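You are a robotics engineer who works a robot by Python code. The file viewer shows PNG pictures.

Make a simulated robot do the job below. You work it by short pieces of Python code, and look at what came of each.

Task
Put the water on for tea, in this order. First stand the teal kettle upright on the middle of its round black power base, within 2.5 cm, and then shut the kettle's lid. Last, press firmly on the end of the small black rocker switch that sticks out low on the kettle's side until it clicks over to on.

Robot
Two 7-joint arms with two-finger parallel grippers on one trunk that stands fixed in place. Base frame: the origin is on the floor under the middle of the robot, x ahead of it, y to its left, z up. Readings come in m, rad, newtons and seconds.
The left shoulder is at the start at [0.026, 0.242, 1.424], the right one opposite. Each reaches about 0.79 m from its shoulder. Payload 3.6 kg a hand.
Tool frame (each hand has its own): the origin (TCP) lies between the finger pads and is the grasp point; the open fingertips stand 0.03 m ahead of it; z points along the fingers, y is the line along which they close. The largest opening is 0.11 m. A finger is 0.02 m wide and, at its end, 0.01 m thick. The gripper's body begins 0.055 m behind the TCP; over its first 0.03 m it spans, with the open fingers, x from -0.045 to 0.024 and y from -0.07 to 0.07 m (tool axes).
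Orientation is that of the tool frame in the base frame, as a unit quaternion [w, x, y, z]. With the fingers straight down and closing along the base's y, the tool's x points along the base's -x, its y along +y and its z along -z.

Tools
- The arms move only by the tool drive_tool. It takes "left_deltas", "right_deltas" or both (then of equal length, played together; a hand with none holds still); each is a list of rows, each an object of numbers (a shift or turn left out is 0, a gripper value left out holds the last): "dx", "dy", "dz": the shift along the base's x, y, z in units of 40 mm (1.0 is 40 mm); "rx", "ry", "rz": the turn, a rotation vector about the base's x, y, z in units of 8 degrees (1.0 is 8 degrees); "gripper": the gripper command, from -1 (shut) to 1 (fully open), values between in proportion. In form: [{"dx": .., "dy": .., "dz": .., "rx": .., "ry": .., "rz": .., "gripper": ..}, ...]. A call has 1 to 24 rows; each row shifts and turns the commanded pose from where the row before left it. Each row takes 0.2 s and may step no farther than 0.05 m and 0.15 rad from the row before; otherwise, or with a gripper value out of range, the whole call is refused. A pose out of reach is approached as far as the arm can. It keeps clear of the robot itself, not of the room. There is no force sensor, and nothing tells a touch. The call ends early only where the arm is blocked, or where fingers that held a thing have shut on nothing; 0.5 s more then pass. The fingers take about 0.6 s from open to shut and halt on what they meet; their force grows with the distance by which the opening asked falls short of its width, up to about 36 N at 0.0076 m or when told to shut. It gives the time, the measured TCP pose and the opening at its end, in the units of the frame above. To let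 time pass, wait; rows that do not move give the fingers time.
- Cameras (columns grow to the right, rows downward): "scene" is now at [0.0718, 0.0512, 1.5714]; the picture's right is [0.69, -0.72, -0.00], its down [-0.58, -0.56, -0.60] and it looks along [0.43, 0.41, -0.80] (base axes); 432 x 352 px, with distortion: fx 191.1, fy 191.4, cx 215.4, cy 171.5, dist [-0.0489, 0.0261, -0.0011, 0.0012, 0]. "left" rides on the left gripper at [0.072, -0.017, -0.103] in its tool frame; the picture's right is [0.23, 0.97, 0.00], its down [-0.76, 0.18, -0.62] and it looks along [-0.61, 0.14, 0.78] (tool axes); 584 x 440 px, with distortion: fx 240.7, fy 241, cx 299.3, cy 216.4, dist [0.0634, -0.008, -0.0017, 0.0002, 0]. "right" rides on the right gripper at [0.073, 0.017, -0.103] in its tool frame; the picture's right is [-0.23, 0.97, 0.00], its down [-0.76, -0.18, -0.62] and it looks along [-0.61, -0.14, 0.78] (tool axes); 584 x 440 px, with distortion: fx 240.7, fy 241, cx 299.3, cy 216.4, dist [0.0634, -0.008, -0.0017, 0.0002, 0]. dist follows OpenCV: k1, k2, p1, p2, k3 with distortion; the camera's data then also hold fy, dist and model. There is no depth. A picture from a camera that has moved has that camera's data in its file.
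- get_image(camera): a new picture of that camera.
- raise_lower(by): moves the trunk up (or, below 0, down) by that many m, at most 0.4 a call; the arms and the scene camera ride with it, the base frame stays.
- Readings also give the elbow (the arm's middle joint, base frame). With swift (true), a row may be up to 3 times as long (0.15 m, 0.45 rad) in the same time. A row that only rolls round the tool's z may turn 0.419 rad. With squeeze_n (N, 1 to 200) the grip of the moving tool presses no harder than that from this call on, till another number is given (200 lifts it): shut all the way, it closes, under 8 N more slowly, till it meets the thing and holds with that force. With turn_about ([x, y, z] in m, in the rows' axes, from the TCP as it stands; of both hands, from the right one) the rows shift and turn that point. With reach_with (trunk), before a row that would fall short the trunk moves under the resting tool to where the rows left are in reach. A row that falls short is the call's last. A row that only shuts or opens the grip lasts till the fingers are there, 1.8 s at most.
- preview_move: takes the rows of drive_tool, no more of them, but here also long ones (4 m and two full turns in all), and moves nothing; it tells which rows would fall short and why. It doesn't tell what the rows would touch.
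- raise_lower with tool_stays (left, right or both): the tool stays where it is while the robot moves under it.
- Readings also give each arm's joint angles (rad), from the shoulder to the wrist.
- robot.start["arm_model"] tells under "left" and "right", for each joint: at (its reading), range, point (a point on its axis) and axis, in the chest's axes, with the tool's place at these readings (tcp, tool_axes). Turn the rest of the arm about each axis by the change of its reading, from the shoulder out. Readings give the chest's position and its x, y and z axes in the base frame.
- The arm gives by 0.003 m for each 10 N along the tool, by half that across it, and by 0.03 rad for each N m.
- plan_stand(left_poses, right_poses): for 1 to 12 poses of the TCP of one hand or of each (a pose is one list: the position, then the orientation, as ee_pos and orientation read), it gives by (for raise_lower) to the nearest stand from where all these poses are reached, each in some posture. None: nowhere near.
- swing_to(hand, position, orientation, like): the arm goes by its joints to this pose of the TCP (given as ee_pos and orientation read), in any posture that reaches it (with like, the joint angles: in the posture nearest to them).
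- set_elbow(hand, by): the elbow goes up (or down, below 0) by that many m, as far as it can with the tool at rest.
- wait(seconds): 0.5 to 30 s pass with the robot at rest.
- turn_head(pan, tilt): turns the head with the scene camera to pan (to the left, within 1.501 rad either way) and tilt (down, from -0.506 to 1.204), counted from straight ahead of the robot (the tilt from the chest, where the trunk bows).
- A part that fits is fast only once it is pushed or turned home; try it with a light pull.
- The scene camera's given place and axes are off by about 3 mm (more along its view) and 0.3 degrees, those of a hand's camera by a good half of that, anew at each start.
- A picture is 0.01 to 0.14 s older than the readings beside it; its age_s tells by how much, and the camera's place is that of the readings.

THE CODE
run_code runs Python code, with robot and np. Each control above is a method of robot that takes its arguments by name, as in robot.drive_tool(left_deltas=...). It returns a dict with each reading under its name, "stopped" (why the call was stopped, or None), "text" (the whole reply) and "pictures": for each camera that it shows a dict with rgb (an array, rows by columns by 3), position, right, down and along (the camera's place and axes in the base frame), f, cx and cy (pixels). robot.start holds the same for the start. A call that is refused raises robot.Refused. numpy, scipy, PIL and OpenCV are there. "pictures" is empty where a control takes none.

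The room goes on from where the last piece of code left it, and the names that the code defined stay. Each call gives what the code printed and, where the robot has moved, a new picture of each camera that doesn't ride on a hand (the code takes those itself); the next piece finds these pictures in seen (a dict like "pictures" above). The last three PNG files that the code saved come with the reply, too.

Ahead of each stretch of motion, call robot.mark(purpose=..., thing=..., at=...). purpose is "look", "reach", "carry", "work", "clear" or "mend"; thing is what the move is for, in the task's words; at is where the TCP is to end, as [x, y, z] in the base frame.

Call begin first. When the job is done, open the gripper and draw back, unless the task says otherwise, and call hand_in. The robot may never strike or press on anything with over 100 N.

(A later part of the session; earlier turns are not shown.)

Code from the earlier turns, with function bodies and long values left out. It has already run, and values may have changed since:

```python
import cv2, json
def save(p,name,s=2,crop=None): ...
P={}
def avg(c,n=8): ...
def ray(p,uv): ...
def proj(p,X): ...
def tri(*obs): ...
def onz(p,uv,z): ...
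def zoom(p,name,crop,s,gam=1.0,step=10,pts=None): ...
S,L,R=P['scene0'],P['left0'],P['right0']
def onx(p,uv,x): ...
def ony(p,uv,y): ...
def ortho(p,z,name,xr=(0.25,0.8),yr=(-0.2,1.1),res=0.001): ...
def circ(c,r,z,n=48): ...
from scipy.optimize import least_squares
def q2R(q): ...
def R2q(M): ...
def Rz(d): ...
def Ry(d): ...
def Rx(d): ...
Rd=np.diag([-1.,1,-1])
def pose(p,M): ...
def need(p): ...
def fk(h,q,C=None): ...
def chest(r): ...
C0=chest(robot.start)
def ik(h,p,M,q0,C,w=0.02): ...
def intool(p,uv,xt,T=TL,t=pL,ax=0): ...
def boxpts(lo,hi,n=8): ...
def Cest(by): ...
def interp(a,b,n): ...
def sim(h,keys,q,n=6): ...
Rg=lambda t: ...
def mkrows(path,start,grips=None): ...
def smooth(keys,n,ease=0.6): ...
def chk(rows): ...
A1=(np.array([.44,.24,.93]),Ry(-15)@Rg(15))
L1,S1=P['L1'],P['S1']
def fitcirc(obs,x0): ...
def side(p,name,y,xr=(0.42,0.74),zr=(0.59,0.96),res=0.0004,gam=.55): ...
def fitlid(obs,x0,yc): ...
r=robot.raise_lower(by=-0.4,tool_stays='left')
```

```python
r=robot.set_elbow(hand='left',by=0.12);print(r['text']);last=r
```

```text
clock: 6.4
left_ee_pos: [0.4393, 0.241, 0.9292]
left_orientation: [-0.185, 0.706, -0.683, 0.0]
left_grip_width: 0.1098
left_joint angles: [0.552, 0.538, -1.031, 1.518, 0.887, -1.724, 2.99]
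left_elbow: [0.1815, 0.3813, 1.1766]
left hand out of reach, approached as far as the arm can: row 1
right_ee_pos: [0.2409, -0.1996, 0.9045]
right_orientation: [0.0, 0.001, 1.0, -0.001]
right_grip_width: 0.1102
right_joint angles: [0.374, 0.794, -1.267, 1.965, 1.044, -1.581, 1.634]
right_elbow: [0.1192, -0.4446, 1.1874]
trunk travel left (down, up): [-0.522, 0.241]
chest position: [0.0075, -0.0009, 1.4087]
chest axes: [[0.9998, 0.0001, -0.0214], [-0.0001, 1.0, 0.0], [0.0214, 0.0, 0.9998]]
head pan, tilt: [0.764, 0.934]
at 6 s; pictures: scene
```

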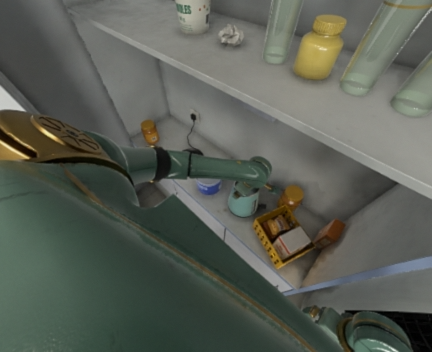

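```python
def swivel(pts):
    s,e,w=pts[1],pts[3],pts[5];a=(w-s)/np.linalg.norm(w-s);dn=np.array([0,0,-1.]);dn=dn-a*(dn@a);dn/=np.linalg.norm(dn);out=np.cross(a,dn)
    v=e-s;return np.degrees(np.arctan2(v@out,v@dn))
def iks(p,M,sw,q0,C):
    def f(q):
        a,b,pts=fk('left',q,C);return np.r_[(a-p)*5,cv2.Rodrigues(b@M.T)[0].ravel(),np.radians(swivel(pts)-sw)*.3,0.002*(q-q0)]
    s=least_squares(f,q0,max_nfev=60);return s.x,np.linalg.norm(s.fun[:7])
qL=np.array(last['left_joint angles']);print(swivel(fk('left',qL,chest(last))[2]))
def table(name,p,M,by,sws=(0,20,40,60,80,100),q0=None):
    print(name)
    q=np.array([1.0,-.1,-.2,1.1,.2,-2.3,2.5]) if q0 is None else q0
    for sw in sws:
        q,e=iks(np.array(p),M,sw,q,Cest(by));pts=fk('left',q,Cest(by))[2];print('  ',sw,q.round(2),pts[3].round(3),round(e,3))
for by in [-.1,-.2,-.3,-.4]: table('A1 %.1f'%by,*A1,by)
table('grasp',[.634,.28,.74],Rz(8)@Rg(40),-.4)
table('pre',[.634,.22,.81],Rz(8)@Rg(40),-.4)
table('lift',[.62,.28,.89],Rz(0)@Rg(40),-.4)
```

```text
58.723520289305604
A1 -0.1
   0 [ 0.22 -0.03 -0.14  1.76  0.45 -2.15  2.41] [0.118 0.23  1.025] 0.0
   20 [ 0.29  0.22 -0.38  1.76  0.76 -2.23  2.74] [0.135 0.301 1.036] 0.0
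   40 [ 0.42  0.44 -0.66  1.76  1.   -2.18  2.99] [0.162 0.361 1.067] 0.0
   60 [ 0.65  0.62 -1.01  1.76  1.16 -2.03  3.17] [0.197 0.404 1.116] 0.0
   80 [ 0.95  0.71 -1.44  1.76  1.26 -1.81  3.29] [0.235 0.424 1.175] 0.0
   100 [ 1.29  0.68 -1.89  1.76  1.33 -1.55  3.37] [0.272 0.419 1.239] 0.0
A1 -0.2
   0 [ 0.36 -0.05 -0.13  1.94  0.89 -2.79  2.79] [0.158 0.224 0.94 ] 0.0
   20 [ 0.43  0.22 -0.35  1.94  1.48 -3.04  3.36] [0.174 0.302 0.954] 0.0
   40 [ 0.56  0.47 -0.61  1.94  1.56 -2.77  3.44] [0.196 0.369 0.992] 0.0
   60 [ 0.79  0.66 -0.95  1.94  1.57 -2.43  3.44] [0.221 0.417 1.05 ] 0.0
   80 [ 1.13  0.77 -1.39  1.94  1.58 -2.08  3.43] [0.247 0.441 1.122] 0.0
   100 [ 1.52  0.76 -1.87  1.94  1.59 -1.73  3.43] [0.271 0.437 1.198] 0.0
A1 -0.3
   0 [ 0.55 -0.44  0.06  2.17  0.68 -3.14  2.59] [0.212 0.113 0.881] 0.139
   20 [ 0.52 -0.37  0.    2.18  0.75 -3.14  2.66] [0.207 0.129 0.869] 0.233
   40 [ 0.48 -0.29 -0.06  2.19  0.84 -3.14  2.76] [0.201 0.153 0.856] 0.325
   60 [ 1.09  0.74 -0.95  2.16  2.51 -3.14  4.24] [0.277 0.437 1.003] 0.022
   80 [ 1.41  0.84 -1.32  2.16  2.04 -2.41  3.73] [0.285 0.457 1.071] 0.0
   100 [ 1.85  0.84 -1.84  2.16  1.91 -1.93  3.56] [0.289 0.456 1.157] 0.0
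A1 -0.4
   0 [ 0.95 -0.74  0.14  2.33  0.12 -3.14  2.12] [0.294 0.036 0.867] 0.209
   20 [ 0.92 -0.71  0.09  2.34  0.14 -3.14  2.15] [0.291 0.041 0.857] 0.307
   40 [ 0.89 -0.69  0.05  2.34  0.15 -3.14  2.17] [0.289 0.046 0.848] 0.406
   60 [ 0.85 -0.66  0.    2.35  0.17 -3.14  2.2 ] [0.286 0.051 0.84 ] 0.505
   80 [ 0.82 -0.63 -0.04  2.35  0.19 -3.14  2.23] [0.283 0.058 0.831] 0.603
   100 [ 0.8  -0.6  -0.08  2.36  0.21 -3.14  2.26] [0.28  0.064 0.822] 0.702
grasp
   0 [ 1.07 -0.12 -0.1   0.97  0.31 -2.57  2.66] [0.369 0.203 0.839] 0.0
   20 [ 1.11  0.03 -0.41  0.97  0.89 -2.81  3.03] [0.376 0.242 0.846] 0.0
   40 [ 1.2   0.16 -0.73  0.97  1.4  -2.92  3.33] [0.387 0.275 0.865] 0.0
   60 [ 1.32  0.26 -1.07  0.97  1.64 -2.76  3.36] [0.398 0.299 0.894] 0.0
   80 [ 1.48  0.31 -1.43  0.97  1.8  -2.52  3.3 ] [0.409 0.311 0.93 ] 0.0
   100 [ 1.64  0.3  -1.79  0.97  1.95 -2.26  3.22] [0.418 0.309 0.969] 0.0
pre
   0 [ 1.19 -0.24 -0.1   0.97  0.74 -3.14  3.16] [0.382 0.165 0.874] 0.021
   20 [ 1.25 -0.17 -0.25  0.86  0.96 -3.14  3.28] [0.393 0.182 0.886] 0.101
   40 [ 1.44 -0.04 -0.79  0.65  1.66 -3.14  3.56] [0.415 0.211 0.932] 0.123
   60 [ 1.54  0.17 -1.28  0.92  2.29 -3.14  3.84] [0.421 0.268 0.951] 0.077
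   80 [ 1.6   0.2  -1.43  0.97  2.31 -2.99  3.77] [0.423 0.277 0.967] 0.0
   100 [ 1.76  0.2  -1.77  0.97  2.23 -2.52  3.44] [0.428 0.276 1.006] 0.0
lift
   0 [ 1.18 -0.23  0.03  1.32  0.51 -3.14  2.67] [0.381 0.173 0.869] 0.051
   20 [ 1.16 -0.19 -0.03  1.32  0.57 -3.14  2.69] [0.381 0.182 0.864] 0.146
   40 [ 1.15 -0.15 -0.09  1.32  0.64 -3.14  2.73] [0.381 0.194 0.861] 0.24
   60 [ 1.15 -0.1  -0.16  1.31  0.73 -3.14  2.78] [0.383 0.208 0.859] 0.333
   80 [ 1.18 -0.01 -0.29  1.27  0.91 -3.14  2.9 ] [0.388 0.233 0.865] 0.423
   100 [ 1.93  0.45 -1.76  1.31  2.35 -2.65  3.44] [0.407 0.353 1.056] 0.0
at 6 s; pictures: none, as the robot has not moved
```

```python
qu=np.array([2.0,.1,-2.4,1.0,2.3,-1.8,3.0])
sw=(150,135,120,105,90)
for by in [-.38,-.42]:
  for t,yaw in [(40,0),(45,5)]:
    print('=====',by,t,yaw)
    table('pre',[.634,.23,.795],Rz(yaw)@Rg(t),by,sw,qu)
    table('grasp',[.634,.28,.74],Rz(yaw)@Rg(t),by,sw,qu)
    table('lift',[.62,.26,.88],Rz(yaw-20)@Rg(t),by,sw,qu)
table('mid',[.6,.41,.88],Rz(-45)@Rg(40),-.4,sw,qu)
table('place',[.535,.587,.76],Rz(-90)@Rg(40),-.4,sw,np.array([2.0,.8,-2.4,1.5,2.3,-1.0,1.0]))
```

```text
===== -0.38 40 0
pre
   150 [ 1.99 -0.01 -2.61  0.99  2.42 -1.69  2.87] [0.414 0.224 1.087] 0.0
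   135 [ 1.92  0.08 -2.37  0.99  2.27 -1.86  2.98] [0.416 0.249 1.069] 0.0
   120 [ 1.83  0.16 -2.13  0.99  2.13 -2.04  3.07] [0.417 0.268 1.046] 0.0
   105 [ 1.72  0.21 -1.88  0.99  2.02 -2.24  3.16] [0.415 0.28  1.018] 0.0
   90 [ 1.6   0.23 -1.62  0.99  1.91 -2.44  3.24] [0.41  0.285 0.988] 0.0
grasp
   150 [ 1.89  0.07 -2.64  0.97  2.28 -1.55  2.82] [0.417 0.25  1.054] 0.0
   135 [ 1.82  0.16 -2.4   0.97  2.12 -1.71  2.9 ] [0.416 0.274 1.036] 0.0
   120 [ 1.73  0.24 -2.15  0.97  1.97 -1.88  2.97] [0.413 0.293 1.014] 0.0
   105 [ 1.62  0.29 -1.89  0.97  1.83 -2.06  3.02] [0.407 0.305 0.988] 0.0
   90 [ 1.5   0.31 -1.62  0.97  1.69 -2.22  3.05] [0.399 0.31  0.959] 0.0
lift
   150 [ 2.34  0.16 -2.61  1.47  2.17 -1.47  2.67] [0.379 0.278 1.188] 0.0
   135 [ 2.23  0.29 -2.39  1.47  2.08 -1.71  2.78] [0.385 0.315 1.159] 0.0
   120 [ 2.09  0.4  -2.14  1.47  2.01 -1.96  2.88] [0.39  0.343 1.122] 0.0
   105 [ 1.92  0.47 -1.87  1.47  1.96 -2.23  2.97] [0.392 0.361 1.079] 0.0
   90 [ 1.74  0.5  -1.58  1.47  1.96 -2.52  3.09] [0.392 0.367 1.033] 0.0
===== -0.38 45 5
pre
   150 [ 1.92 -0.07 -2.61  0.84  2.49 -1.86  2.96] [0.415 0.208 1.063] 0.0
   135 [ 1.85  0.02 -2.37  0.84  2.33 -2.01  3.06] [0.417 0.228 1.048] 0.0
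   120 [ 1.78  0.08 -2.13  0.84  2.19 -2.18  3.16] [0.417 0.243 1.029] 0.0
   105 [ 1.68  0.12 -1.88  0.84  2.06 -2.36  3.24] [0.416 0.254 1.007] 0.0
   90 [ 1.58  0.14 -1.62  0.84  1.95 -2.55  3.33] [0.412 0.258 0.983] 0.0
grasp
   150 [ 1.81  0.01 -2.64  0.81  2.35 -1.71  2.89] [0.417 0.233 1.029] 0.0
   135 [ 1.75  0.09 -2.4   0.81  2.18 -1.86  2.97] [0.416 0.253 1.015] 0.0
   120 [ 1.67  0.16 -2.14  0.81  2.02 -2.01  3.04] [0.414 0.268 0.997] 0.0
   105 [ 1.58  0.2  -1.89  0.81  1.86 -2.16  3.09] [0.409 0.278 0.976] 0.0
   90 [ 1.48  0.22 -1.62  0.81  1.7  -2.31  3.12] [0.403 0.282 0.954] 0.0
lift
   150 [ 2.29  0.12 -2.6   1.41  2.21 -1.62  2.8 ] [0.386 0.265 1.175] 0.0
   135 [ 2.19  0.25 -2.37  1.41  2.12 -1.85  2.91] [0.393 0.3   1.148] 0.0
   120 [ 2.05  0.35 -2.13  1.41  2.05 -2.1   3.02] [0.397 0.327 1.113] 0.0
   105 [ 1.89  0.42 -1.86  1.41  2.02 -2.38  3.14] [0.399 0.345 1.071] 0.0
   90 [ 1.72  0.44 -1.58  1.41  2.06 -2.71  3.3 ] [0.398 0.351 1.027] 0.0
===== -0.42 40 0
pre
   150 [ 2.21  0.04 -2.59  1.22  2.44 -1.7   2.96] [0.428 0.24  1.096] 0.0
   135 [ 2.12  0.15 -2.36  1.22  2.32 -1.91  3.09] [0.434 0.27  1.072] 0.0
   120 [ 2.01  0.24 -2.12  1.22  2.24 -2.14  3.22] [0.436 0.293 1.042] 0.0
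   105 [ 1.87  0.3  -1.87  1.22  2.19 -2.4   3.36] [0.436 0.309 1.006] 0.0
   90 [ 1.72  0.32 -1.6   1.22  2.21 -2.72  3.55] [0.434 0.315 0.968] 0.0
grasp
   150 [ 2.12  0.12 -2.64  1.23  2.28 -1.56  2.92] [0.435 0.267 1.066] 0.0
   135 [ 2.03  0.24 -2.41  1.23  2.16 -1.76  3.03] [0.436 0.298 1.042] 0.0
   120 [ 1.92  0.34 -2.16  1.23  2.05 -1.98  3.12] [0.433 0.323 1.012] 0.0
   105 [ 1.78  0.4  -1.89  1.23  1.97 -2.21  3.21] [0.428 0.339 0.977] 0.0
   90 [ 1.62  0.43 -1.61  1.23  1.91 -2.46  3.3 ] [0.42  0.345 0.94 ] 0.0
lift
   150 [ 2.53  0.19 -2.6   1.6   2.23 -1.52  2.69] [0.381 0.288 1.182] 0.0
   135 [ 2.42  0.34 -2.38  1.6   2.15 -1.78  2.82] [0.391 0.327 1.151] 0.0
   120 [ 2.27  0.45 -2.13  1.6   2.12 -2.05  2.95] [0.4   0.357 1.111] 0.0
   105 [ 2.08  0.53 -1.85  1.6   2.12 -2.36  3.1 ] [0.407 0.375 1.064] 0.0
   90 [ 1.87  0.55 -1.56  1.6   2.24 -2.76  3.33] [0.411 0.381 1.013] 0.0
===== -0.42 45 5
pre
   150 [ 2.15 -0.01 -2.59  1.11  2.51 -1.86  3.06] [0.433 0.226 1.077] 0.0
   135 [ 2.07  0.1  -2.36  1.11  2.4  -2.06  3.2 ] [0.438 0.253 1.056] 0.0
   120 [ 1.96  0.18 -2.12  1.11  2.32 -2.29  3.35] [0.441 0.274 1.029] 0.0
   105 [ 1.84  0.23 -1.87  1.11  2.29 -2.56  3.51] [0.44  0.288 0.997] 0.0
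   90 [ 1.71  0.26 -1.61  1.11  2.45 -3.02  3.86] [0.437 0.294 0.963] 0.0
grasp
   150 [ 2.06  0.08 -2.64  1.12  2.36 -1.71  3.01] [0.44  0.253 1.047] 0.0
   135 [ 1.98  0.19 -2.4   1.12  2.23 -1.91  3.13] [0.44  0.282 1.026] 0.0
   120 [ 1.87  0.27 -2.15  1.12  2.12 -2.12  3.23] [0.438 0.304 0.999] 0.0
   105 [ 1.75  0.33 -1.89  1.12  2.04 -2.35  3.33] [0.433 0.318 0.968] 0.0
   90 [ 1.61  0.36 -1.62  1.12  1.99 -2.6   3.45] [0.426 0.324 0.934] 0.0
lift
   150 [ 2.48  0.15 -2.58  1.55  2.26 -1.66  2.83] [0.39  0.276 1.171] 0.0
   135 [ 2.37  0.29 -2.36  1.55  2.2  -1.92  2.97] [0.401 0.314 1.141] 0.0
   120 [ 2.22  0.4  -2.12  1.55  2.18 -2.21  3.11] [0.409 0.343 1.102] 0.0
   105 [ 2.05  0.47 -1.85  1.55  2.22 -2.54  3.3 ] [0.415 0.361 1.056] 0.0
   90 [ 1.87  0.5  -1.6   1.55  2.58 -3.14  3.76] [0.418 0.367 1.014] 0.011
mid
   150 [ 2.69  0.53 -2.96  1.86  1.59 -0.93  2.2 ] [0.308 0.396 1.216] 0.0
   135 [ 2.62  0.72 -2.75  1.86  1.57 -1.18  2.21] [0.299 0.441 1.18 ] 0.0
   120 [ 2.47  0.9  -2.48  1.86  1.55 -1.43  2.2 ] [0.293 0.476 1.134] 0.0
   105 [ 2.21  1.03 -2.09  1.86  1.53 -1.67  2.19] [0.289 0.498 1.081] 0.0
   90 [ 1.81  1.08 -1.58  1.86  1.5  -1.91  2.18] [0.288 0.505 1.023] 0.0
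place
   150 [ 2.7   1.06 -3.43  1.56  3.9  -0.18 -1.74] [0.229 0.519 1.118] 0.0
   135 [ 2.79  1.23 -3.32  1.56  2.43 -0.18 -0.43] [0.194 0.539 1.089] 0.0
   120 [ 2.88  1.4  -3.21  1.56  1.91 -0.38  0.02] [0.165 0.551 1.051] 0.0
   105 [ 3.3   1.58 -3.44  1.56  1.73 -0.6   0.13] [0.143 0.555 1.007] 0.0
   90 [ 3.11  1.76 -3.06  1.56  1.63 -0.82  0.17] [0.131 0.55  0.959] 0.0
at 6 s; pictures: none, as the robot has not moved
```

```python
def grid(lo,hi,st=.006):
    ax=[np.linspace(a,b,max(2,int(np.ceil((b-a)/st))+1)) for a,b in zip(lo,hi)];return np.stack(np.meshgrid(*ax),-1).reshape(-1,3)
def sph(c,r,n=150):
    i=np.arange(n)+.5;ph=np.arccos(1-2*i/n);th=np.pi*(1+5**.5)*i;return np.array(c)+r*np.stack([np.cos(th)*np.sin(ph),np.sin(th)*np.sin(ph),np.cos(ph)],1)
def hand(w):
    h=w/2;f=np.vstack([grid((-.01,h,0),(.01,h+.01,.03),.004),grid((-.01,h,-.052),(.01,h+.015,0),.004)])
    return dict(fing=np.vstack([f,f*[1,-1,1]]),body=np.vstack([grid((-.026,-.057,-.11),(.024,.057,-.052)),grid((-.045,-.03,-.11),(-.026,.03,-.055))]),
      cam=np.vstack([sph((.078,-.018,-.11),.019),grid((.024,-.02,-.125),(.07,-.004,-.112))]),wrist=np.vstack([sph((0,0,-.19),.055),sph((0,0,-.14),.04)]))
def seg(X,a,b):
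    a=np.array(a);b=np.array(b);t=np.clip((X-a)@(b-a)/((b-a)@(b-a)),0,1);return np.linalg.norm(X-a-t[:,None]*(b-a),axis=1)
def cyl(X,c,r,ztop):
    dr=np.linalg.norm(X[:,:2]-c,axis=1)-r;dz=X[:,2]-ztop;return np.where((dr>0)&(dz>0),np.hypot(dr,dz),np.maximum(dr,dz))
def disc(X,c,n,r,h):
    v=X-c;a=np.abs(v@n)-h;b=np.linalg.norm(v-np.outer(v@n,n),axis=1)-r;return np.where((a>0)&(b>0),np.hypot(a,b),np.maximum(a,b))
KC=np.array([.511,.275])
def env(X):
    return dict(kettle=cyl(X,KC,np.interp(X[:,2],[.612,.66,.806],[.078,.078,.059]),.807),lid=disc(X,np.array([.569,.279,.864]),Rz(3)@Ry(-3)@[1,0,0],.058,.005),
      knob=seg(X,(.57,.281,.886),(.585,.282,.886))-.011,topbar=seg(X,(.57,.278,.782),(.62,.28,.78))-.011,wall=.733-X[:,0],jar=cyl(X,np.array([.68,.1]),.045,.75))
def clear(p,M,w,E=env,lim=.02):
    out={}
    for n,G in hand(w).items():
        for k,d in E(G@M.T+p).items():
            if d.min()<lim: out[n+'-'+k]=round(float(d.min()),3)
    return out
Ru=lambda t:Rx(t)@Rz(-90)@Rd
for t in [42,48,55]:
    for yaw in [0,8]:
        M=Rz(yaw)@Ru(t);p=np.array([.634,.281,.735])-.004*M[:,2];print(t,yaw,clear(p,M,.05))
qu2=qu-[0,0,0,0,0,0,3.14]
for by in [-.39,-.41]:
    M=Rz(4)@Ru(48);g=np.array([.634,.281,.735])-.004*M[:,2]
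    table('pre',g-.06*M[:,2],M,by,(135,120,105,90),qu2);table('grasp',g,M,by,(135,120,105,90),qu2)
    table('lift',[.625,.25,.88],Rz(-15)@Ru(48),by,(135,120,105,90),qu2)
table('place',[.57,.595,.76],Rz(-70)@Ru(48),-.4,(120,100,80,60,40),np.array([2.3,1.0,-2.4,1.5,1.6,-1.0,-2.0]))
```

```text
42 0 {'fing-kettle': 0.014, 'fing-topbar': 0.008, 'body-kettle': 0.007, 'body-lid': 0.003, 'body-topbar': 0.009, 'cam-knob': 0.009}
42 8 {'fing-kettle': 0.016, 'fing-topbar': 0.011, 'body-kettle': 0.012, 'body-lid': 0.01, 'body-topbar': 0.013, 'cam-knob': 0.013}
48 0 {'fing-kettle': 0.014, 'fing-topbar': 0.012, 'body-kettle': 0.008, 'body-lid': 0.013, 'body-topbar': 0.013, 'cam-knob': 0.019}
48 8 {'fing-kettle': 0.016, 'fing-topbar': 0.014, 'body-kettle': 0.014, 'body-lid': 0.019, 'body-topbar': 0.017}
55 0 {'fing-kettle': 0.014, 'fing-topbar': 0.015, 'body-kettle': 0.009, 'body-topbar': 0.019}
55 8 {'fing-kettle': 0.016, 'fing-topbar': 0.017, 'body-kettle': 0.017}
pre
   135 [ 1.85  0.01 -2.38  0.84  2.3  -2.04 -0.06] [0.423 0.226 1.031] 0.0
   120 [ 1.77  0.07 -2.13  0.84  2.16 -2.21  0.04] [0.423 0.241 1.011] 0.0
   105 [ 1.67  0.12 -1.88  0.84  2.03 -2.39  0.12] [0.421 0.252 0.989] 0.0
   90 [ 1.57  0.14 -1.63  0.84  1.92 -2.58  0.2 ] [0.416 0.257 0.965] 0.0
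grasp
   135 [ 1.78  0.09 -2.4   0.87  2.17 -1.91 -0.11] [0.423 0.253 1.011] 0.0
   120 [ 1.7   0.16 -2.15  0.87  2.02 -2.07 -0.04] [0.42  0.269 0.991] 0.0
   105 [ 1.61  0.21 -1.89  0.87  1.88 -2.24  0.02] [0.415 0.281 0.969] 0.0
   90 [ 1.5   0.23 -1.63  0.87  1.74 -2.41  0.06] [0.408 0.285 0.944] 0.0
lift
   135 [ 2.2   0.22 -2.36  1.4   2.14 -1.93 -0.18] [0.401 0.29  1.139] 0.0
   120 [ 2.07  0.32 -2.12  1.4   2.09 -2.19 -0.06] [0.406 0.316 1.103] 0.0
   105 [ 1.91  0.38 -1.86  1.4   2.07 -2.48  0.08] [0.409 0.333 1.062] 0.0
   90 [ 1.74  0.41 -1.58  1.4   2.18 -2.89  0.32] [0.408 0.34  1.018] 0.0
pre
   135 [ 1.96  0.05 -2.37  0.99  2.33 -2.06  0.02] [0.435 0.24  1.036] 0.0
   120 [ 1.86  0.13 -2.13  0.99  2.23 -2.27  0.14] [0.436 0.259 1.012] 0.0
   105 [ 1.75  0.18 -1.88  0.99  2.15 -2.5   0.27] [0.434 0.272 0.985] 0.0
   90 [ 1.63  0.2  -1.62  0.99  2.14 -2.79  0.44] [0.43  0.277 0.955] 0.0
grasp
   135 [ 1.9   0.14 -2.4   1.03  2.2  -1.94 -0.03] [0.435 0.268 1.017] 0.0
   120 [ 1.8   0.22 -2.15  1.03  2.08 -2.14  0.07] [0.433 0.288 0.993] 0.0
   105 [ 1.69  0.28 -1.89  1.03  1.98 -2.35  0.15] [0.428 0.301 0.964] 0.0
   90 [ 1.56  0.3  -1.63  1.03  1.89 -2.57  0.24] [0.42  0.307 0.934] 0.0
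lift
   135 [ 2.29  0.24 -2.35  1.48  2.18 -1.97 -0.14] [0.405 0.297 1.136] 0.0
   120 [ 2.15  0.34 -2.11  1.48  2.15 -2.25 -0.01] [0.413 0.324 1.098] 0.0
   105 [ 1.99  0.41 -1.85  1.48  2.18 -2.58  0.17] [0.417 0.342 1.055] 0.0
   90 [ 1.83  0.44 -1.61  1.48  2.51 -3.14  0.61] [0.418 0.348 1.015] 0.012
place
   120 [ 2.42  1.36 -2.77  1.59  0.78 -0.46 -1.69] [0.193 0.546 1.042] 0.0
   100 [ 0.82  1.46 -0.93  1.59  0.96 -0.66 -2.06] [0.164 0.551 0.982] 0.0
   80 [ 0.26  1.24 -0.13  1.59  1.02 -0.88 -2.29] [0.15  0.537 0.917] 0.0
   60 [ 0.26  1.    0.13  1.59  1.02 -1.1  -2.47] [0.152 0.508 0.856] 0.0
   40 [ 0.34  0.77  0.32  1.59  0.97 -1.29 -2.65] [0.171 0.466 0.807] 0.0
at 6 s; pictures: none, as the robot has not moved
```

```python
Cn=chest(last)
A2=(np.array([.465,.185,.895]),Ry(-20)@Ru(22))
qA2,e=iks(A2[0],A2[1],100,np.array([1.1,.5,-1.9,1.4,1.3,-1.3,0.]),Cn);print(qA2,e)
for s in np.linspace(0,1,9):
    q=qL+(qA2-qL)*s;p,M,pts=fk('left',q,Cn);print(p,'el',pts[3],clear(p,M,.11,lim=.04))
Mg=Rz(6)@Ru(47);g=np.array([.634,.281,.735])-.004*Mg[:,2]
def sim(h,keys,q,n=8):
    for a,b in zip(keys[:-1],keys[1:]):
        worst=0
        for i,(p,M) in enumerate(interp(a,b,n)):
            C=Cest(a[2]+(b[2]-a[2])*(i+1)/n)
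            q,e1,e2=ik(h,p,M,q,C);worst=max(worst,e1,e2/5)
        pts=fk(h,q,C)[2];print(np.round(b[0],3),b[2],'q',q.round(2),'el',pts[3].round(3),'sw',round(swivel(pts)),round(worst,4))
    return q
sim('left',[(*A2,-.016),(*A2,-.2),(*A2,-.4),(g-.09*Mg[:,2],Mg,-.4),(g,Mg,-.4),([.625,.25,.88],Rz(-15)@Ru(47),-.4),([.57,.595,.88],Rz(-70)@Ru(47),-.4),([.57,.595,.76],Rz(-70)@Ru(47),-.4)],qA2)
```

```text
[ 1.0651  0.2882 -1.9679  1.1956  1.1161 -1.4122  0.2903] 2.3778456902774764e-06
[0.4399 0.2408 0.9301] el [0.1822 0.379  1.174 ] {}
[0.4385 0.2157 0.9211] el [0.1972 0.3688 1.1786] {}
[0.4368 0.1956 0.9132] el [0.2117 0.3587 1.1846] {}
[0.4357 0.1809 0.9062] el [0.2258 0.3488 1.1917] {}
[0.4361 0.1715 0.9003] el [0.2393 0.3392 1.2001] {}
[0.4386 0.1675 0.8957] el [0.2522 0.3298 1.2096] {}
[0.4439 0.1687 0.8929] el [0.2644 0.3207 1.2202] {}
[0.4526 0.1747 0.8925] el [0.2759 0.312  1.2319] {}
[0.465 0.185 0.895] el [0.2866 0.3035 1.2445] {'fing-lid': 0.038}
[0.465 0.185 0.895] -0.2 q [ 1.43  0.49 -1.9   1.74  1.52 -1.84  0.49] el [0.31  0.365 1.17 ] sw 100 0.0
[0.465 0.185 0.895] -0.4 q [ 2.19  0.6  -1.84  2.22  2.22 -2.15  0.81] el [0.372 0.395 1.119] sw 107 0.0
[0.641 0.213 0.799] -0.4 q [ 1.77  0.07 -1.95  0.83  2.22 -2.44  0.19] el [0.429 0.238 1.004] sw 110 0.0001
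[0.634 0.278 0.738] -0.4 q [ 1.67  0.23 -1.94  0.92  1.98 -2.25  0.08] el [0.423 0.287 0.972] sw 108 0.0
[0.625 0.25  0.88 ] -0.4 q [ 1.99  0.39 -1.92  1.44  2.11 -2.42  0.06] el [0.411 0.336 1.071] sw 109 0.0
[0.57  0.595 0.88 ] -0.4 q [ 1.88  1.56 -1.7   1.68  1.36 -0.97 -2.21] el [0.15  0.555 1.02 ] sw 91 0.0001
[0.57  0.595 0.76 ] -0.4 q [ 1.67  1.47 -1.86  1.59  0.97 -0.6  -1.99] el [0.174 0.551 1.005] sw 107 0.0
at 6 s; pictures: none, as the robot has not moved
```

```python
A2=(np.array([.46,.185,.895]),Ry(-20)@Ru(22))
qA2,e=iks(A2[0],A2[1],100,qA2,Cn)
r=robot.swing_to(hand='left',position=[float(v) for v in A2[0]],orientation=R2q(A2[1]),like=[float(v) for v in qA2]);print(r['text']);last=r
print(swivel(fk('left',r['left_joint angles'],chest(r))[2]))
P['L2']=avg('left');zoom(P['L2'],'a.png',(0,0,584,440),2,.7,20)
```

```text
clock: 9.4
left_ee_pos: [0.4603, 0.1857, 0.8956]
left_orientation: [-0.011, 0.661, 0.706, 0.253]
left_grip_width: 0.1098
left_joint angles: [1.038, 0.311, -1.922, 1.23, 1.087, -1.45, 0.298]
left_elbow: [0.2814, 0.3103, 1.2407]
right_ee_pos: [0.241, -0.1996, 0.9046]
right_orientation: [0.0, 0.001, 1.0, -0.001]
right_grip_width: 0.1102
right_joint angles: [0.374, 0.796, -1.265, 1.97, 1.045, -1.585, 1.637]
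right_elbow: [0.1161, -0.4439, 1.187]
trunk travel left (down, up): [-0.522, 0.241]
chest position: [0.0076, 0.0, 1.4076]
chest axes: [[0.9998, 0.0, -0.0219], [0.0, 1.0, 0.0001], [0.0219, -0.0001, 0.9998]]
head pan, tilt: [0.764, 0.934]
96.980943987089
at 9 s; pictures: scene, a.png
```

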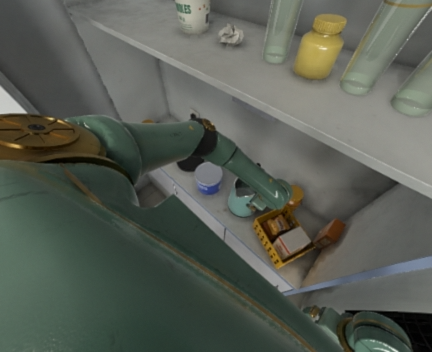

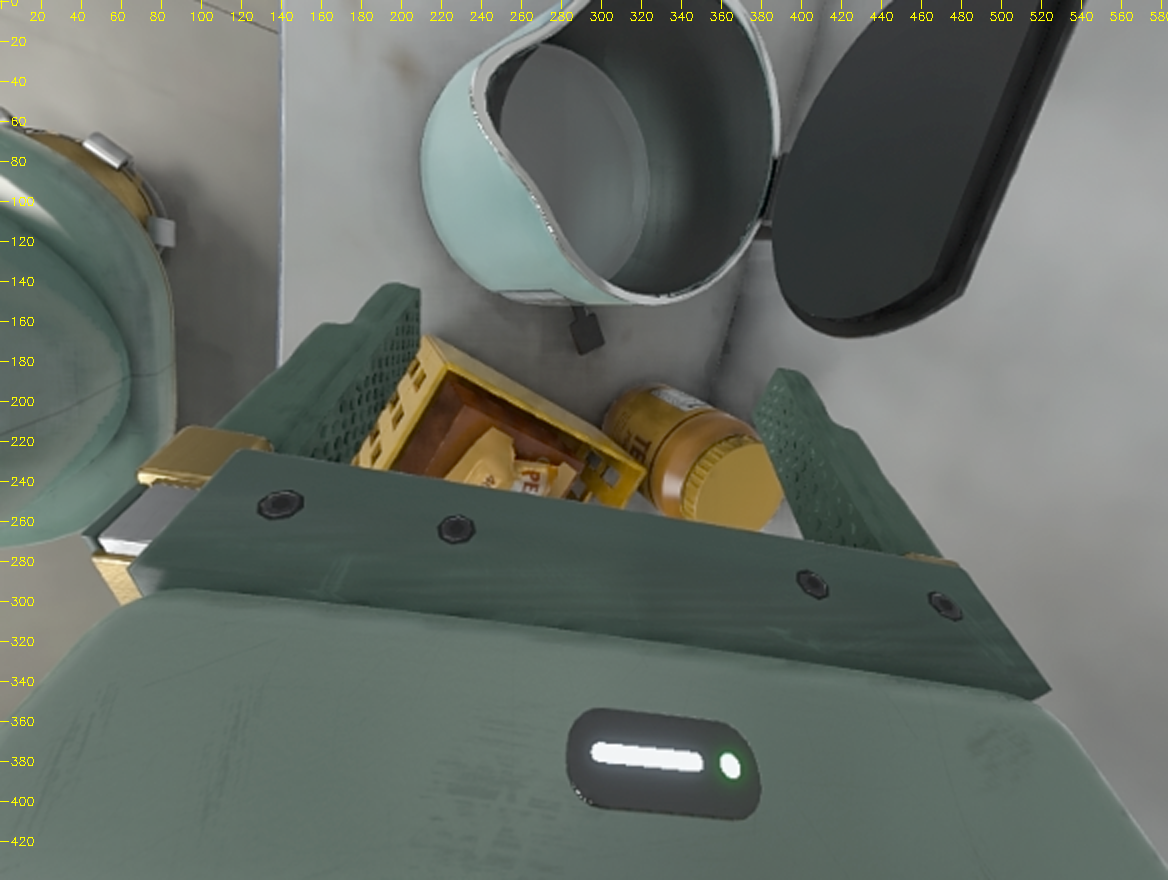

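```python
L2=P['L2']
print('switch corners',tri((L2,(290,176.5)),(R,(382.5,183.5))),tri((L2,(302,171)),(R,(387.7,189.3))))
print('lid corner',tri((L2,(482,146)),(L1,(109,93.5))))
print('jar',tri((L2,(368,244)),(S1,(292.4,193.5))))
r=robot.raise_lower(by=-0.39,tool_stays='left');print(r['text']);last=r
P['S2']=avg('scene');zoom(P['S2'],'a.png',(0,0,432,352),3,.7,20)
```

```text
switch corners (array([0.5697, 0.1628, 0.6329]), [np.float64(0.00029834828192325545), np.float64(0.00029834828192332554)]) (array([0.5892, 0.1751, 0.634 ]), [np.float64(4.259973400609456e-05), np.float64(4.259973400597596e-05)])
lid corner (array([0.5547, 0.2336, 0.9152]), [np.float64(0.0005375243340404678), np.float64(0.0005375243340403681)])
jar (array([0.6667, 0.0994, 0.7561]), [np.float64(0.004986888653216234), np.float64(0.004986888653216176)])
clock: 15.7
left_ee_pos: [0.4601, 0.1862, 0.8958]
left_orientation: [-0.01, 0.66, 0.707, 0.253]
left_grip_width: 0.1098
left_joint angles: [2.272, 0.627, -1.749, 2.325, 2.342, -2.29, 0.972]
left_elbow: [0.3933, 0.3991, 1.1028]
right_ee_pos: [0.2409, -0.1999, 0.5147]
right_orientation: [0.0, 0.001, 1.0, -0.001]
right_grip_width: 0.1102
right_joint angles: [0.126, 0.784, -0.941, 2.192, 0.754, -1.7, 1.609]
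right_elbow: [0.104, -0.4447, 0.7758]
trunk travel left (down, up): [-0.132, 0.631]
chest position: [0.1216, 0.0004, 1.0188]
chest axes: [[0.9419, 0.0, -0.3358], [0.0, 1.0, 0.0], [0.3358, 0.0, 0.9419]]
head pan, tilt: [0.764, 0.934]
at 16 s; pictures: scene, a.png
```

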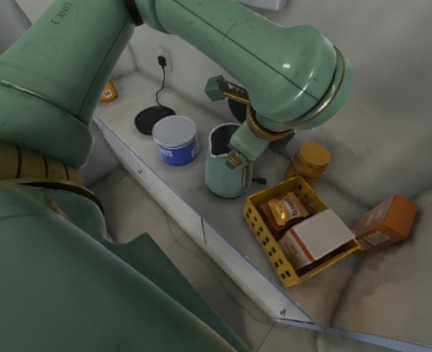

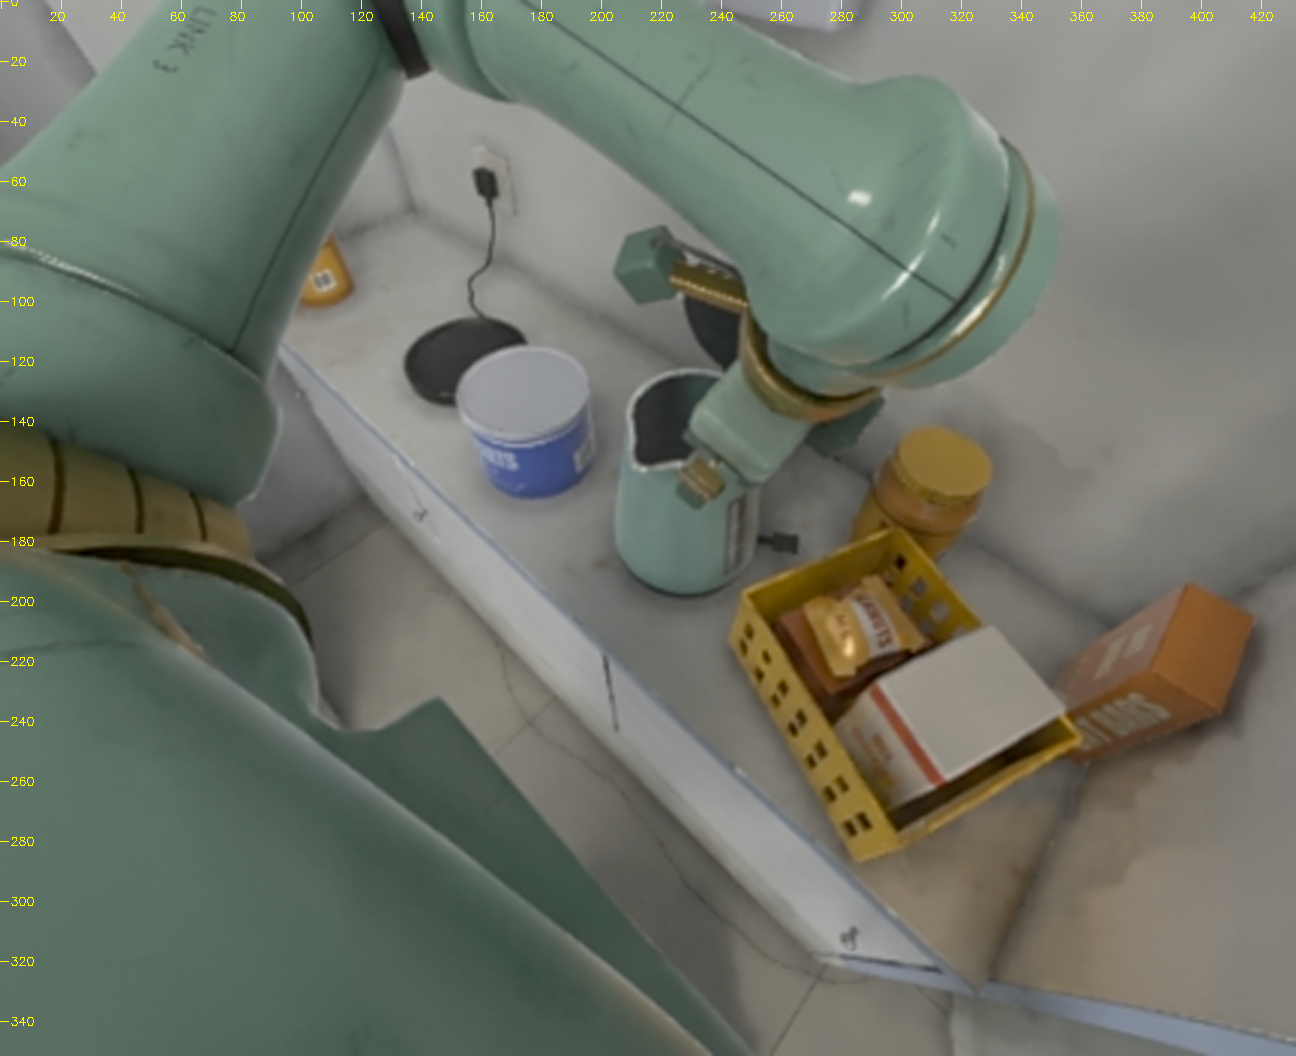

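```python
S2=P['S2'];print(S2['position'])
for uv in [(244,2),(277,10),(285,0)]: print(onx(S2,uv,.733))
for uv in [(232,103),(258,118),(272,124)]: print(onx(S1,uv,.733))
print(tri((S2,(277,10)),(S1,(270,124))))
zoom(S2,'a.png',(220,0,320,40),10,.8,10)
zoom(S1,'b.png',(215,90,300,140),12,.8,10)
Cn=chest(last);qL=np.array(last['left_joint angles'])
def Cest(by): return Cn
def env(X):
    return dict(kettle=cyl(X,KC,np.interp(X[:,2],[.612,.66,.806],[.078,.078,.059]),.807),lid=disc(X,np.array([.563,.278,.868]),Rz(3)@Ry(-8)@[1,0,0],.063,.006),
      knob=seg(X,(.56,.281,.886),(.585,.282,.888))-.011,topbar=seg(X,(.57,.278,.782),(.62,.28,.78))-.011,wall=.733-X[:,0],jar=cyl(X,np.array([.67,.1]),.047,.757))
Mg=Rz(5)@Ru(47);g=np.array([.634,.281,.735])-.004*Mg[:,2]
cur=lambda r:(np.array(r['left_ee_pos']),q2R(r['left_orientation']))
c0=cur(last)
pre=g-.085*Mg[:,2]
path=smooth([c0,([.545,.160,.868],Rz(2)@Ry(-11)@Ru(33)),([.622,.172,.835],Rz(4)@Ry(-2)@Ru(45)),(pre,Mg)],12)
def trace(path,q,w,E=env,lim=.03):
    for p,M in path:
        q,e1,e2=ik('left',p,M,q,Cn);pts=fk('left',q,Cn)[2]
        fa=np.linspace(pts[3],pts[5],20);d=min(v.min() for v in E(fa).values())-.045
        print(p.round(3),q.round(2),'sw',round(swivel(pts)),'err',round(max(e1,e2/5),3),'forearm',round(d,3),clear(p,M,w,E,lim))
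    return q
trace(path,qL,.07)
rows=mkrows(path,c0,[-0.09]*12);print(chk(rows),robot.preview_move(left_deltas=rows+mkrows(interp((pre,Mg),(g,Mg),3),(pre,Mg)))['text'])
```

```text
[0.2193 0.051  1.1571]
[0.733  0.4411 1.0277]
[0.733  0.3412 1.0272]
[0.733  0.3263 1.047 ]
[0.733  0.57   1.0134]
[0.733  0.4101 1.0082]
[0.733  0.335  1.0161]
(array([0.7095, 0.331 , 1.0323]), [np.float64(0.0026521922463887473), np.float64(0.0026521922463887083)])
[0.468 0.182 0.893] [ 2.27  0.6  -1.76  2.28  2.35 -2.3   0.96] sw 104 err 0.0 forearm 0.164 {}
[0.479 0.177 0.89 ] [ 2.26  0.56 -1.77  2.21  2.36 -2.31  0.94] sw 105 err 0.0 forearm 0.157 {}
[0.495 0.17  0.885] [ 2.24  0.51 -1.79  2.11  2.38 -2.33  0.91] sw 105 err 0.0 forearm 0.146 {'fing-lid': 0.027}
[0.516 0.164 0.878] [ 2.21  0.44 -1.82  1.98  2.4  -2.37  0.87] sw 106 err 0.0 forearm 0.133 {'fing-lid': 0.027}
[0.542 0.16  0.869] [ 2.18  0.37 -1.85  1.81  2.43 -2.41  0.81] sw 107 err 0.0 forearm 0.118 {}
[0.573 0.161 0.859] [ 2.14  0.29 -1.88  1.6   2.46 -2.47  0.72] sw 109 err 0.0 forearm 0.102 {}
[0.604 0.166 0.847] [ 2.08  0.21 -1.91  1.37  2.47 -2.55  0.62] sw 109 err 0.0 forearm 0.087 {}
[0.622 0.172 0.835] [ 2.03  0.14 -1.93  1.19  2.48 -2.61  0.55] sw 110 err 0.0 forearm 0.061 {}
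[0.631 0.184 0.822] [ 1.98  0.14 -1.91  1.13  2.43 -2.62  0.51] sw 108 err 0.0 forearm 0.049 {}
[0.637 0.197 0.81 ] [ 1.94  0.16 -1.89  1.1   2.37 -2.62  0.47] sw 107 err 0.0 forearm 0.042 {}
[0.639 0.208 0.802] [ 1.92  0.17 -1.88  1.09  2.33 -2.61  0.45] sw 105 err 0.0 forearm 0.035 {'fing-kettle': 0.03, 'body-wall': 0.029, 'wrist-wall': 0.028}
[0.64  0.216 0.796] [ 1.9   0.19 -1.87  1.08  2.3  -2.61  0.43] sw 105 err 0.0 forearm 0.027 {'fing-kettle': 0.026, 'fing-lid': 0.029, 'fing-topbar': 0.027, 'body-wall': 0.028, 'wrist-wall': 0.026}
(np.float64(0.0329288579192144), np.float64(0.09587788236938397)) every row is in reach
at 16 s; pictures: scene, a.png, b.png
```

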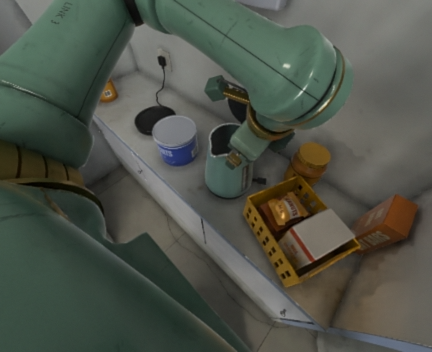

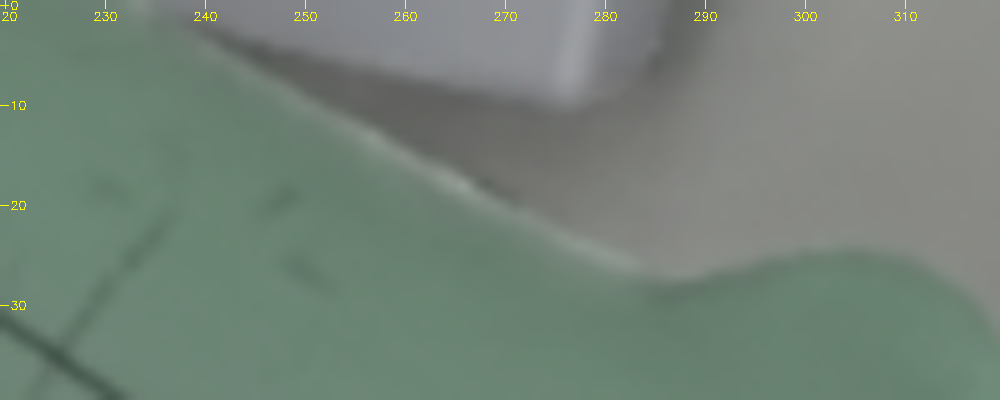

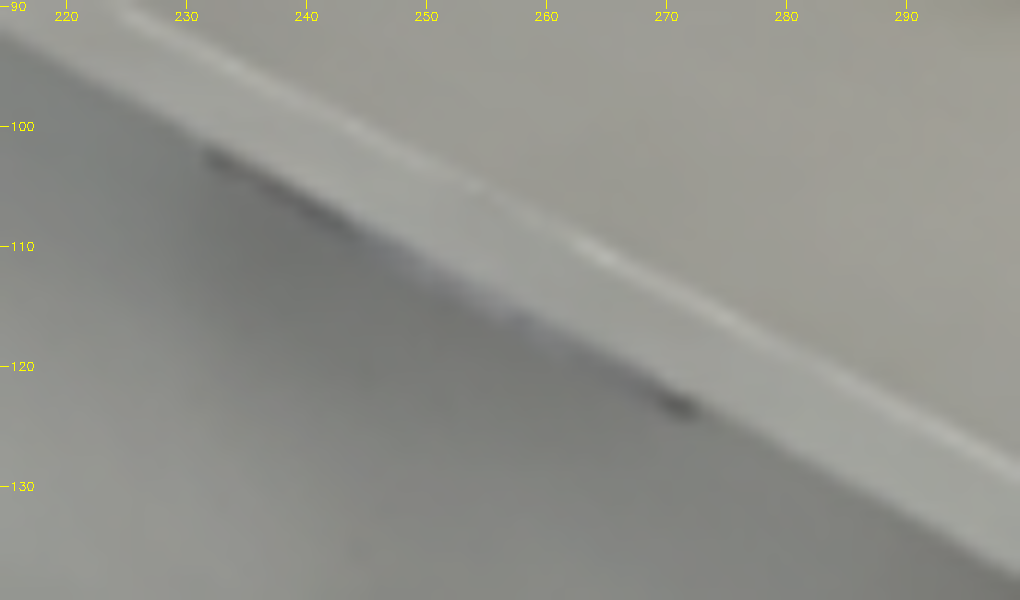

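```python
def Cest(by):
    dx=np.interp(-by,[0,.2,.25,.3,.35,.405,.45,.5],[0,0.01,.022,.042,.072,.1146,.15,.19])
    return C0[0]+[dx,0,by],Ry(np.degrees(np.arcsin(dx/.36)))@C0[1]
pts=fk('left',qL,Cn)[2]
ax=(pts[4]-pts[5])/np.linalg.norm(pts[4]-pts[5])
v=np.cross(ax,pts[5]-S2['position']);v/=np.linalg.norm(v)
ov=[pts[5]+ax*s+v*k for s in np.arange(0,.25,.02) for k in (-.04,-.03,0,.03,.04)]
zoom(S2,'a.png',(120,0,370,190),5,.8,10,np.array(ov))
def forearm(pts,E=env):
    ax=(pts[4]-pts[5])/np.linalg.norm(pts[4]-pts[5]);s=np.linspace(0,.29,30);rad=np.interp(s,[0,.04,.07,.29],[.055,.045,.036,.045])
    return min((d-rad).min() for k,d in E(pts[5]+np.outer(s,ax)).items() if k!='wall')
for by in [-.375,-.405]:
  for t in [45,55,65,75]:
    M=Rz(0)@Ru(t);p=np.array([.634,.281,.735])-.008*M[:,2]
    for sw in (140,120):
        q,e=iks(p,M,sw,qu2,Cest(by));print(by,t,sw,q.round(2),round(e,3),round(forearm(fk('left',q,Cest(by))[2]),3))
    for sw in (0,):
        q,e=iks(p,M,sw,np.array([1.1,-.1,-.1,1,.3,-2.4,-.5]),Cest(by));print(by,t,sw,q.round(2),round(e,3),round(forearm(fk('left',q,Cest(by))[2]),3))
```

```text
-0.375 45 140 [ 1.92  0.11 -2.49  1.01  2.15 -1.74 -0.15] 0.0 0.015
-0.375 45 120 [ 1.8   0.22 -2.16  1.01  1.97 -1.98 -0.05] 0.0 -0.005
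-0.375 45 0 [ 1.04 -0.14 -0.14  1.01  0.08 -2.37 -0.7 ] 0.0 0.019
-0.375 55 140 [ 1.83  0.03 -2.49  0.89  2.14 -1.92 -0.07] 0.0 0.018
-0.375 55 120 [ 1.72  0.13 -2.17  0.89  1.95 -2.15  0.03] 0.0 -0.002
-0.375 55 0 [ 1.05 -0.17 -0.17  0.89 -0.12 -2.31 -0.68] 0.0 0.028
-0.375 65 140 [ 1.72 -0.04 -2.51  0.73  2.12 -2.09 -0.01] 0.0 0.007
-0.375 65 120 [ 1.64  0.04 -2.18  0.73  1.91 -2.29  0.07] 0.0 0.007
-0.375 65 0 [ 1.08 -0.19 -0.18  0.73 -0.3  -2.27 -0.62] 0.0 0.007
-0.375 75 140 [ 1.57 -0.14 -2.53  0.46  2.07 -2.23 -0.04] 0.0 -0.026
-0.375 75 120 [ 1.52 -0.08 -2.2   0.46  1.81 -2.36  0.01] 0.0 -0.026
-0.375 75 0 [ 1.16 -0.23 -0.18  0.46 -0.44 -2.24 -0.49] 0.0 -0.026
-0.405 45 140 [ 2.11  0.17 -2.49  1.24  2.18 -1.77 -0.05] 0.0 0.013
-0.405 45 120 [ 1.97  0.3  -2.17  1.24  2.04 -2.07  0.09] 0.0 -0.012
-0.405 45 0 [ 1.04 -0.13 -0.16  1.24  0.22 -2.61 -0.64] 0.0 0.008
-0.405 55 140 [ 2.03  0.1  -2.49  1.15  2.18 -1.96  0.07] 0.0 0.013
-0.405 55 120 [ 1.9   0.22 -2.17  1.15  2.07 -2.26  0.21] 0.0 -0.016
-0.405 55 0 [ 1.03 -0.16 -0.19  1.15 -0.02 -2.51 -0.68] 0.0 0.022
-0.405 65 140 [ 1.95  0.03 -2.5   1.04  2.21 -2.17  0.17] 0.0 0.007
-0.405 65 120 [ 1.83  0.15 -2.18  1.04  2.1  -2.47  0.33] 0.0 -0.015
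-0.405 65 0 [ 1.03 -0.18 -0.21  1.04 -0.23 -2.44 -0.68] 0.0 0.007
-0.405 75 140 [ 1.85 -0.03 -2.51  0.91  2.23 -2.37  0.27] 0.0 -0.026
-0.405 75 120 [ 1.74  0.08 -2.19  0.91  2.15 -2.69  0.46] 0.0 -0.026
-0.405 75 0 [ 1.04 -0.2  -0.23  0.91 -0.41 -2.4  -0.64] 0.0 -0.026
at 16 s; pictures: a.png
```

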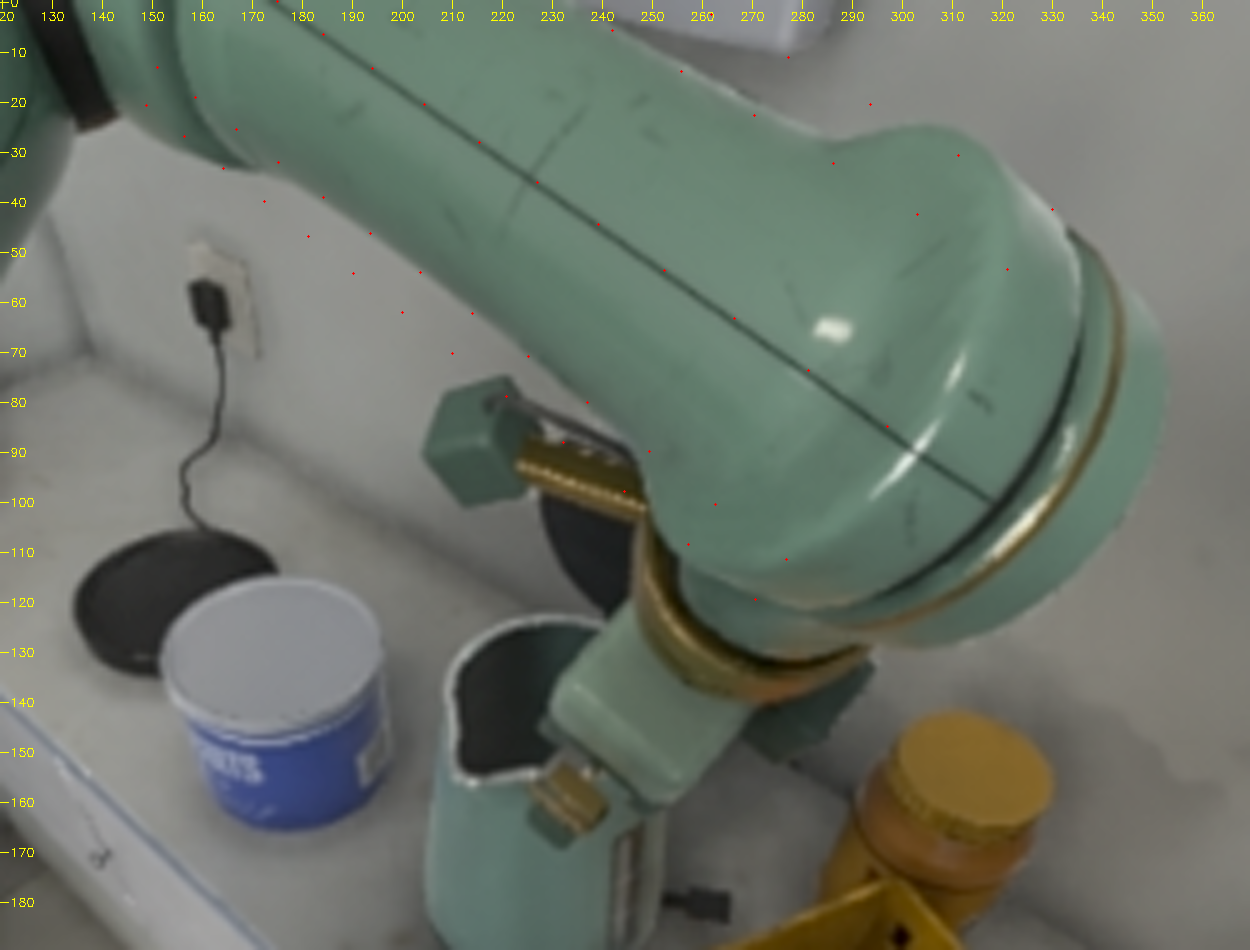

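```python
def lidsd(X):
    c=np.array([.563,.278,.868]);Rl=Rz(3)@Ry(-8)
    return np.maximum(disc(X,c-.002*Rl[:,0],Rl[:,0],.062,.008),(X-c)@Rl[:,2]-.049)
def env(X):
    return dict(kettle=cyl(X,KC,np.interp(X[:,2],[.612,.66,.806],[.078,.078,.059]),.807),lid=lidsd(X),
      knob=seg(X,(.56,.281,.886),(.585,.282,.888))-.011,topbar=seg(X,(.57,.278,.782),(.62,.28,.78))-.011,wall=.733-X[:,0],jar=cyl(X,np.array([.67,.1]),.047,.757))
def hand(w):
    h=w/2;f=np.vstack([grid((-.01,h,0),(.01,h+.01,.03),.004),grid((-.01,h,-.052),(.01,h+.015,0),.004)])
    return dict(fing=np.vstack([f,f*[1,-1,1]]),body=np.vstack([grid((-.026,-.057,-.11),(.024,.057,-.052)),grid((-.045,-.06,-.11),(-.026,.06,-.055))]),
      cam=np.vstack([sph((.078,-.018,-.11),.019),grid((.024,-.02,-.125),(.07,-.004,-.112))]),wrist=np.vstack([sph((0,0,-.19),.055),sph((0,0,-.14),.04)]))
def forearm(pts,E):
    ax=(pts[4]-pts[5])/np.linalg.norm(pts[4]-pts[5]);s=np.linspace(0,.29,30);rad=np.interp(s,[0,.03,.06,.16,.29],[.052,.045,.031,.032,.05])
    return min((d-rad).min() for k,d in E(pts[5]+np.outer(s,ax)).items() if k!='wall')
def trace(path,q,w,E=env,lim=.03):
    for p,M in path:
        q,e1,e2=ik('left',p,M,q,Cn);pts=fk('left',q,Cn)[2]
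        print(p.round(3),q.round(2),'sw',round(swivel(pts)),'err',round(max(e1,e2/5),3),'forearm',round(forearm(pts,E),3),clear(p,M,w,E,lim))
    return q
A3=(np.array([.585,.155,.855]),Rz(2)@Ry(-6)@Ru(38))
qA3,e=iks(*A3,137,qL,Cn);print(qA3,e)
for s in np.linspace(0,1,9):
    q=qL+(qA3-qL)*s;p,M,pts=fk('left',q,Cn);print(p,'el',pts[3],clear(p,M,.11,env,.04))
Mg=Rz(4)@Ru(45);g=np.array([.634,.281,.735])-.004*Mg[:,2];pre=g-.075*Mg[:,2]
q=trace(smooth([A3,([.628,.18,.828],Rz(3)@Ry(-1)@Ru(44)),(pre,Mg)],7)+interp((pre,Mg),(g,Mg),3),qA3,.055)
```

```text
[ 2.3997  0.0794 -2.303   1.4994  2.4617 -1.9299  0.2747] 2.0958193124601284e-05
[0.4602 0.1858 0.895 ] el [0.3944 0.4017 1.1023] {'fing-lid': 0.027}
[0.4716 0.1788 0.8851] el [0.403  0.3832 1.1082] {'fing-lid': 0.022}
[0.4839 0.1728 0.8759] el [0.4103 0.3642 1.1139] {'fing-lid': 0.021}
[0.4971 0.168  0.8676] el [0.4162 0.3449 1.1194] {'fing-lid': 0.025}
[0.5117 0.1641 0.8605] el [0.4207 0.3252 1.1246] {'fing-lid': 0.03}
[0.5277 0.1611 0.8553] el [0.4239 0.3052 1.1295] {'fing-lid': 0.035}
[0.5452 0.1588 0.8522] el [0.4258 0.2852 1.1339] {}
[0.5644 0.1569 0.852 ] el [0.4264 0.265  1.1379] {}
[0.585 0.155 0.855] el [0.4258 0.2449 1.1414] {}
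[0.593 0.157 0.852] [ 2.38  0.07 -2.31  1.45  2.47 -1.95  0.25] sw 137 err 0.0 forearm 0.155 {}
[0.607 0.163 0.845] [ 2.33  0.05 -2.33  1.35  2.48 -1.99  0.2 ] sw 137 err 0.0 forearm 0.147 {}
[0.623 0.174 0.834] [ 2.27  0.02 -2.35  1.23  2.49 -2.04  0.15] sw 138 err 0.0 forearm 0.132 {}
[0.632 0.189 0.82 ] [ 2.22  0.02 -2.37  1.16  2.47 -2.05  0.11] sw 138 err 0.0 forearm 0.113 {}
[0.636 0.206 0.806] [ 2.18  0.05 -2.38  1.14  2.42 -2.03  0.08] sw 137 err 0.0 forearm 0.095 {}
[0.638 0.218 0.796] [ 2.16  0.07 -2.38  1.14  2.39 -2.01  0.07] sw 137 err 0.0 forearm 0.082 {'fing-topbar': 0.024, 'body-lid': 0.025, 'body-wall': 0.028}
[0.638 0.225 0.791] [ 2.15  0.09 -2.39  1.14  2.37 -2.    0.06] sw 137 err 0.0 forearm 0.075 {'fing-kettle': 0.028, 'fing-lid': 0.03, 'fing-topbar': 0.017, 'body-lid': 0.02, 'body-wall': 0.028}
[0.637 0.243 0.773] [ 2.12  0.13 -2.4   1.16  2.31 -1.96  0.04] sw 136 err 0.0 forearm 0.054 {'fing-kettle': 0.021, 'fing-lid': 0.03, 'fing-topbar': 0.011, 'body-lid': 0.012, 'body-wall': 0.029}
[0.635 0.261 0.756] [ 2.09  0.16 -2.41  1.17  2.25 -1.91  0.03] sw 136 err 0.0 forearm 0.033 {'fing-kettle': 0.017, 'fing-lid': 0.03, 'fing-topbar': 0.011, 'body-kettle': 0.02, 'body-lid': 0.011, 'cam-knob': 0.027}
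[0.634 0.278 0.738] [ 2.06  0.2  -2.41  1.18  2.19 -1.87  0.01] sw 135 err 0.0 forearm 0.012 {'fing-kettle': 0.013, 'fing-topbar': 0.011, 'body-kettle': 0.01, 'body-lid': 0.011, 'body-topbar': 0.014, 'cam-lid': 0.028, 'cam-knob': 0.016}
at 16 s; pictures: none, as the robot has not moved
```

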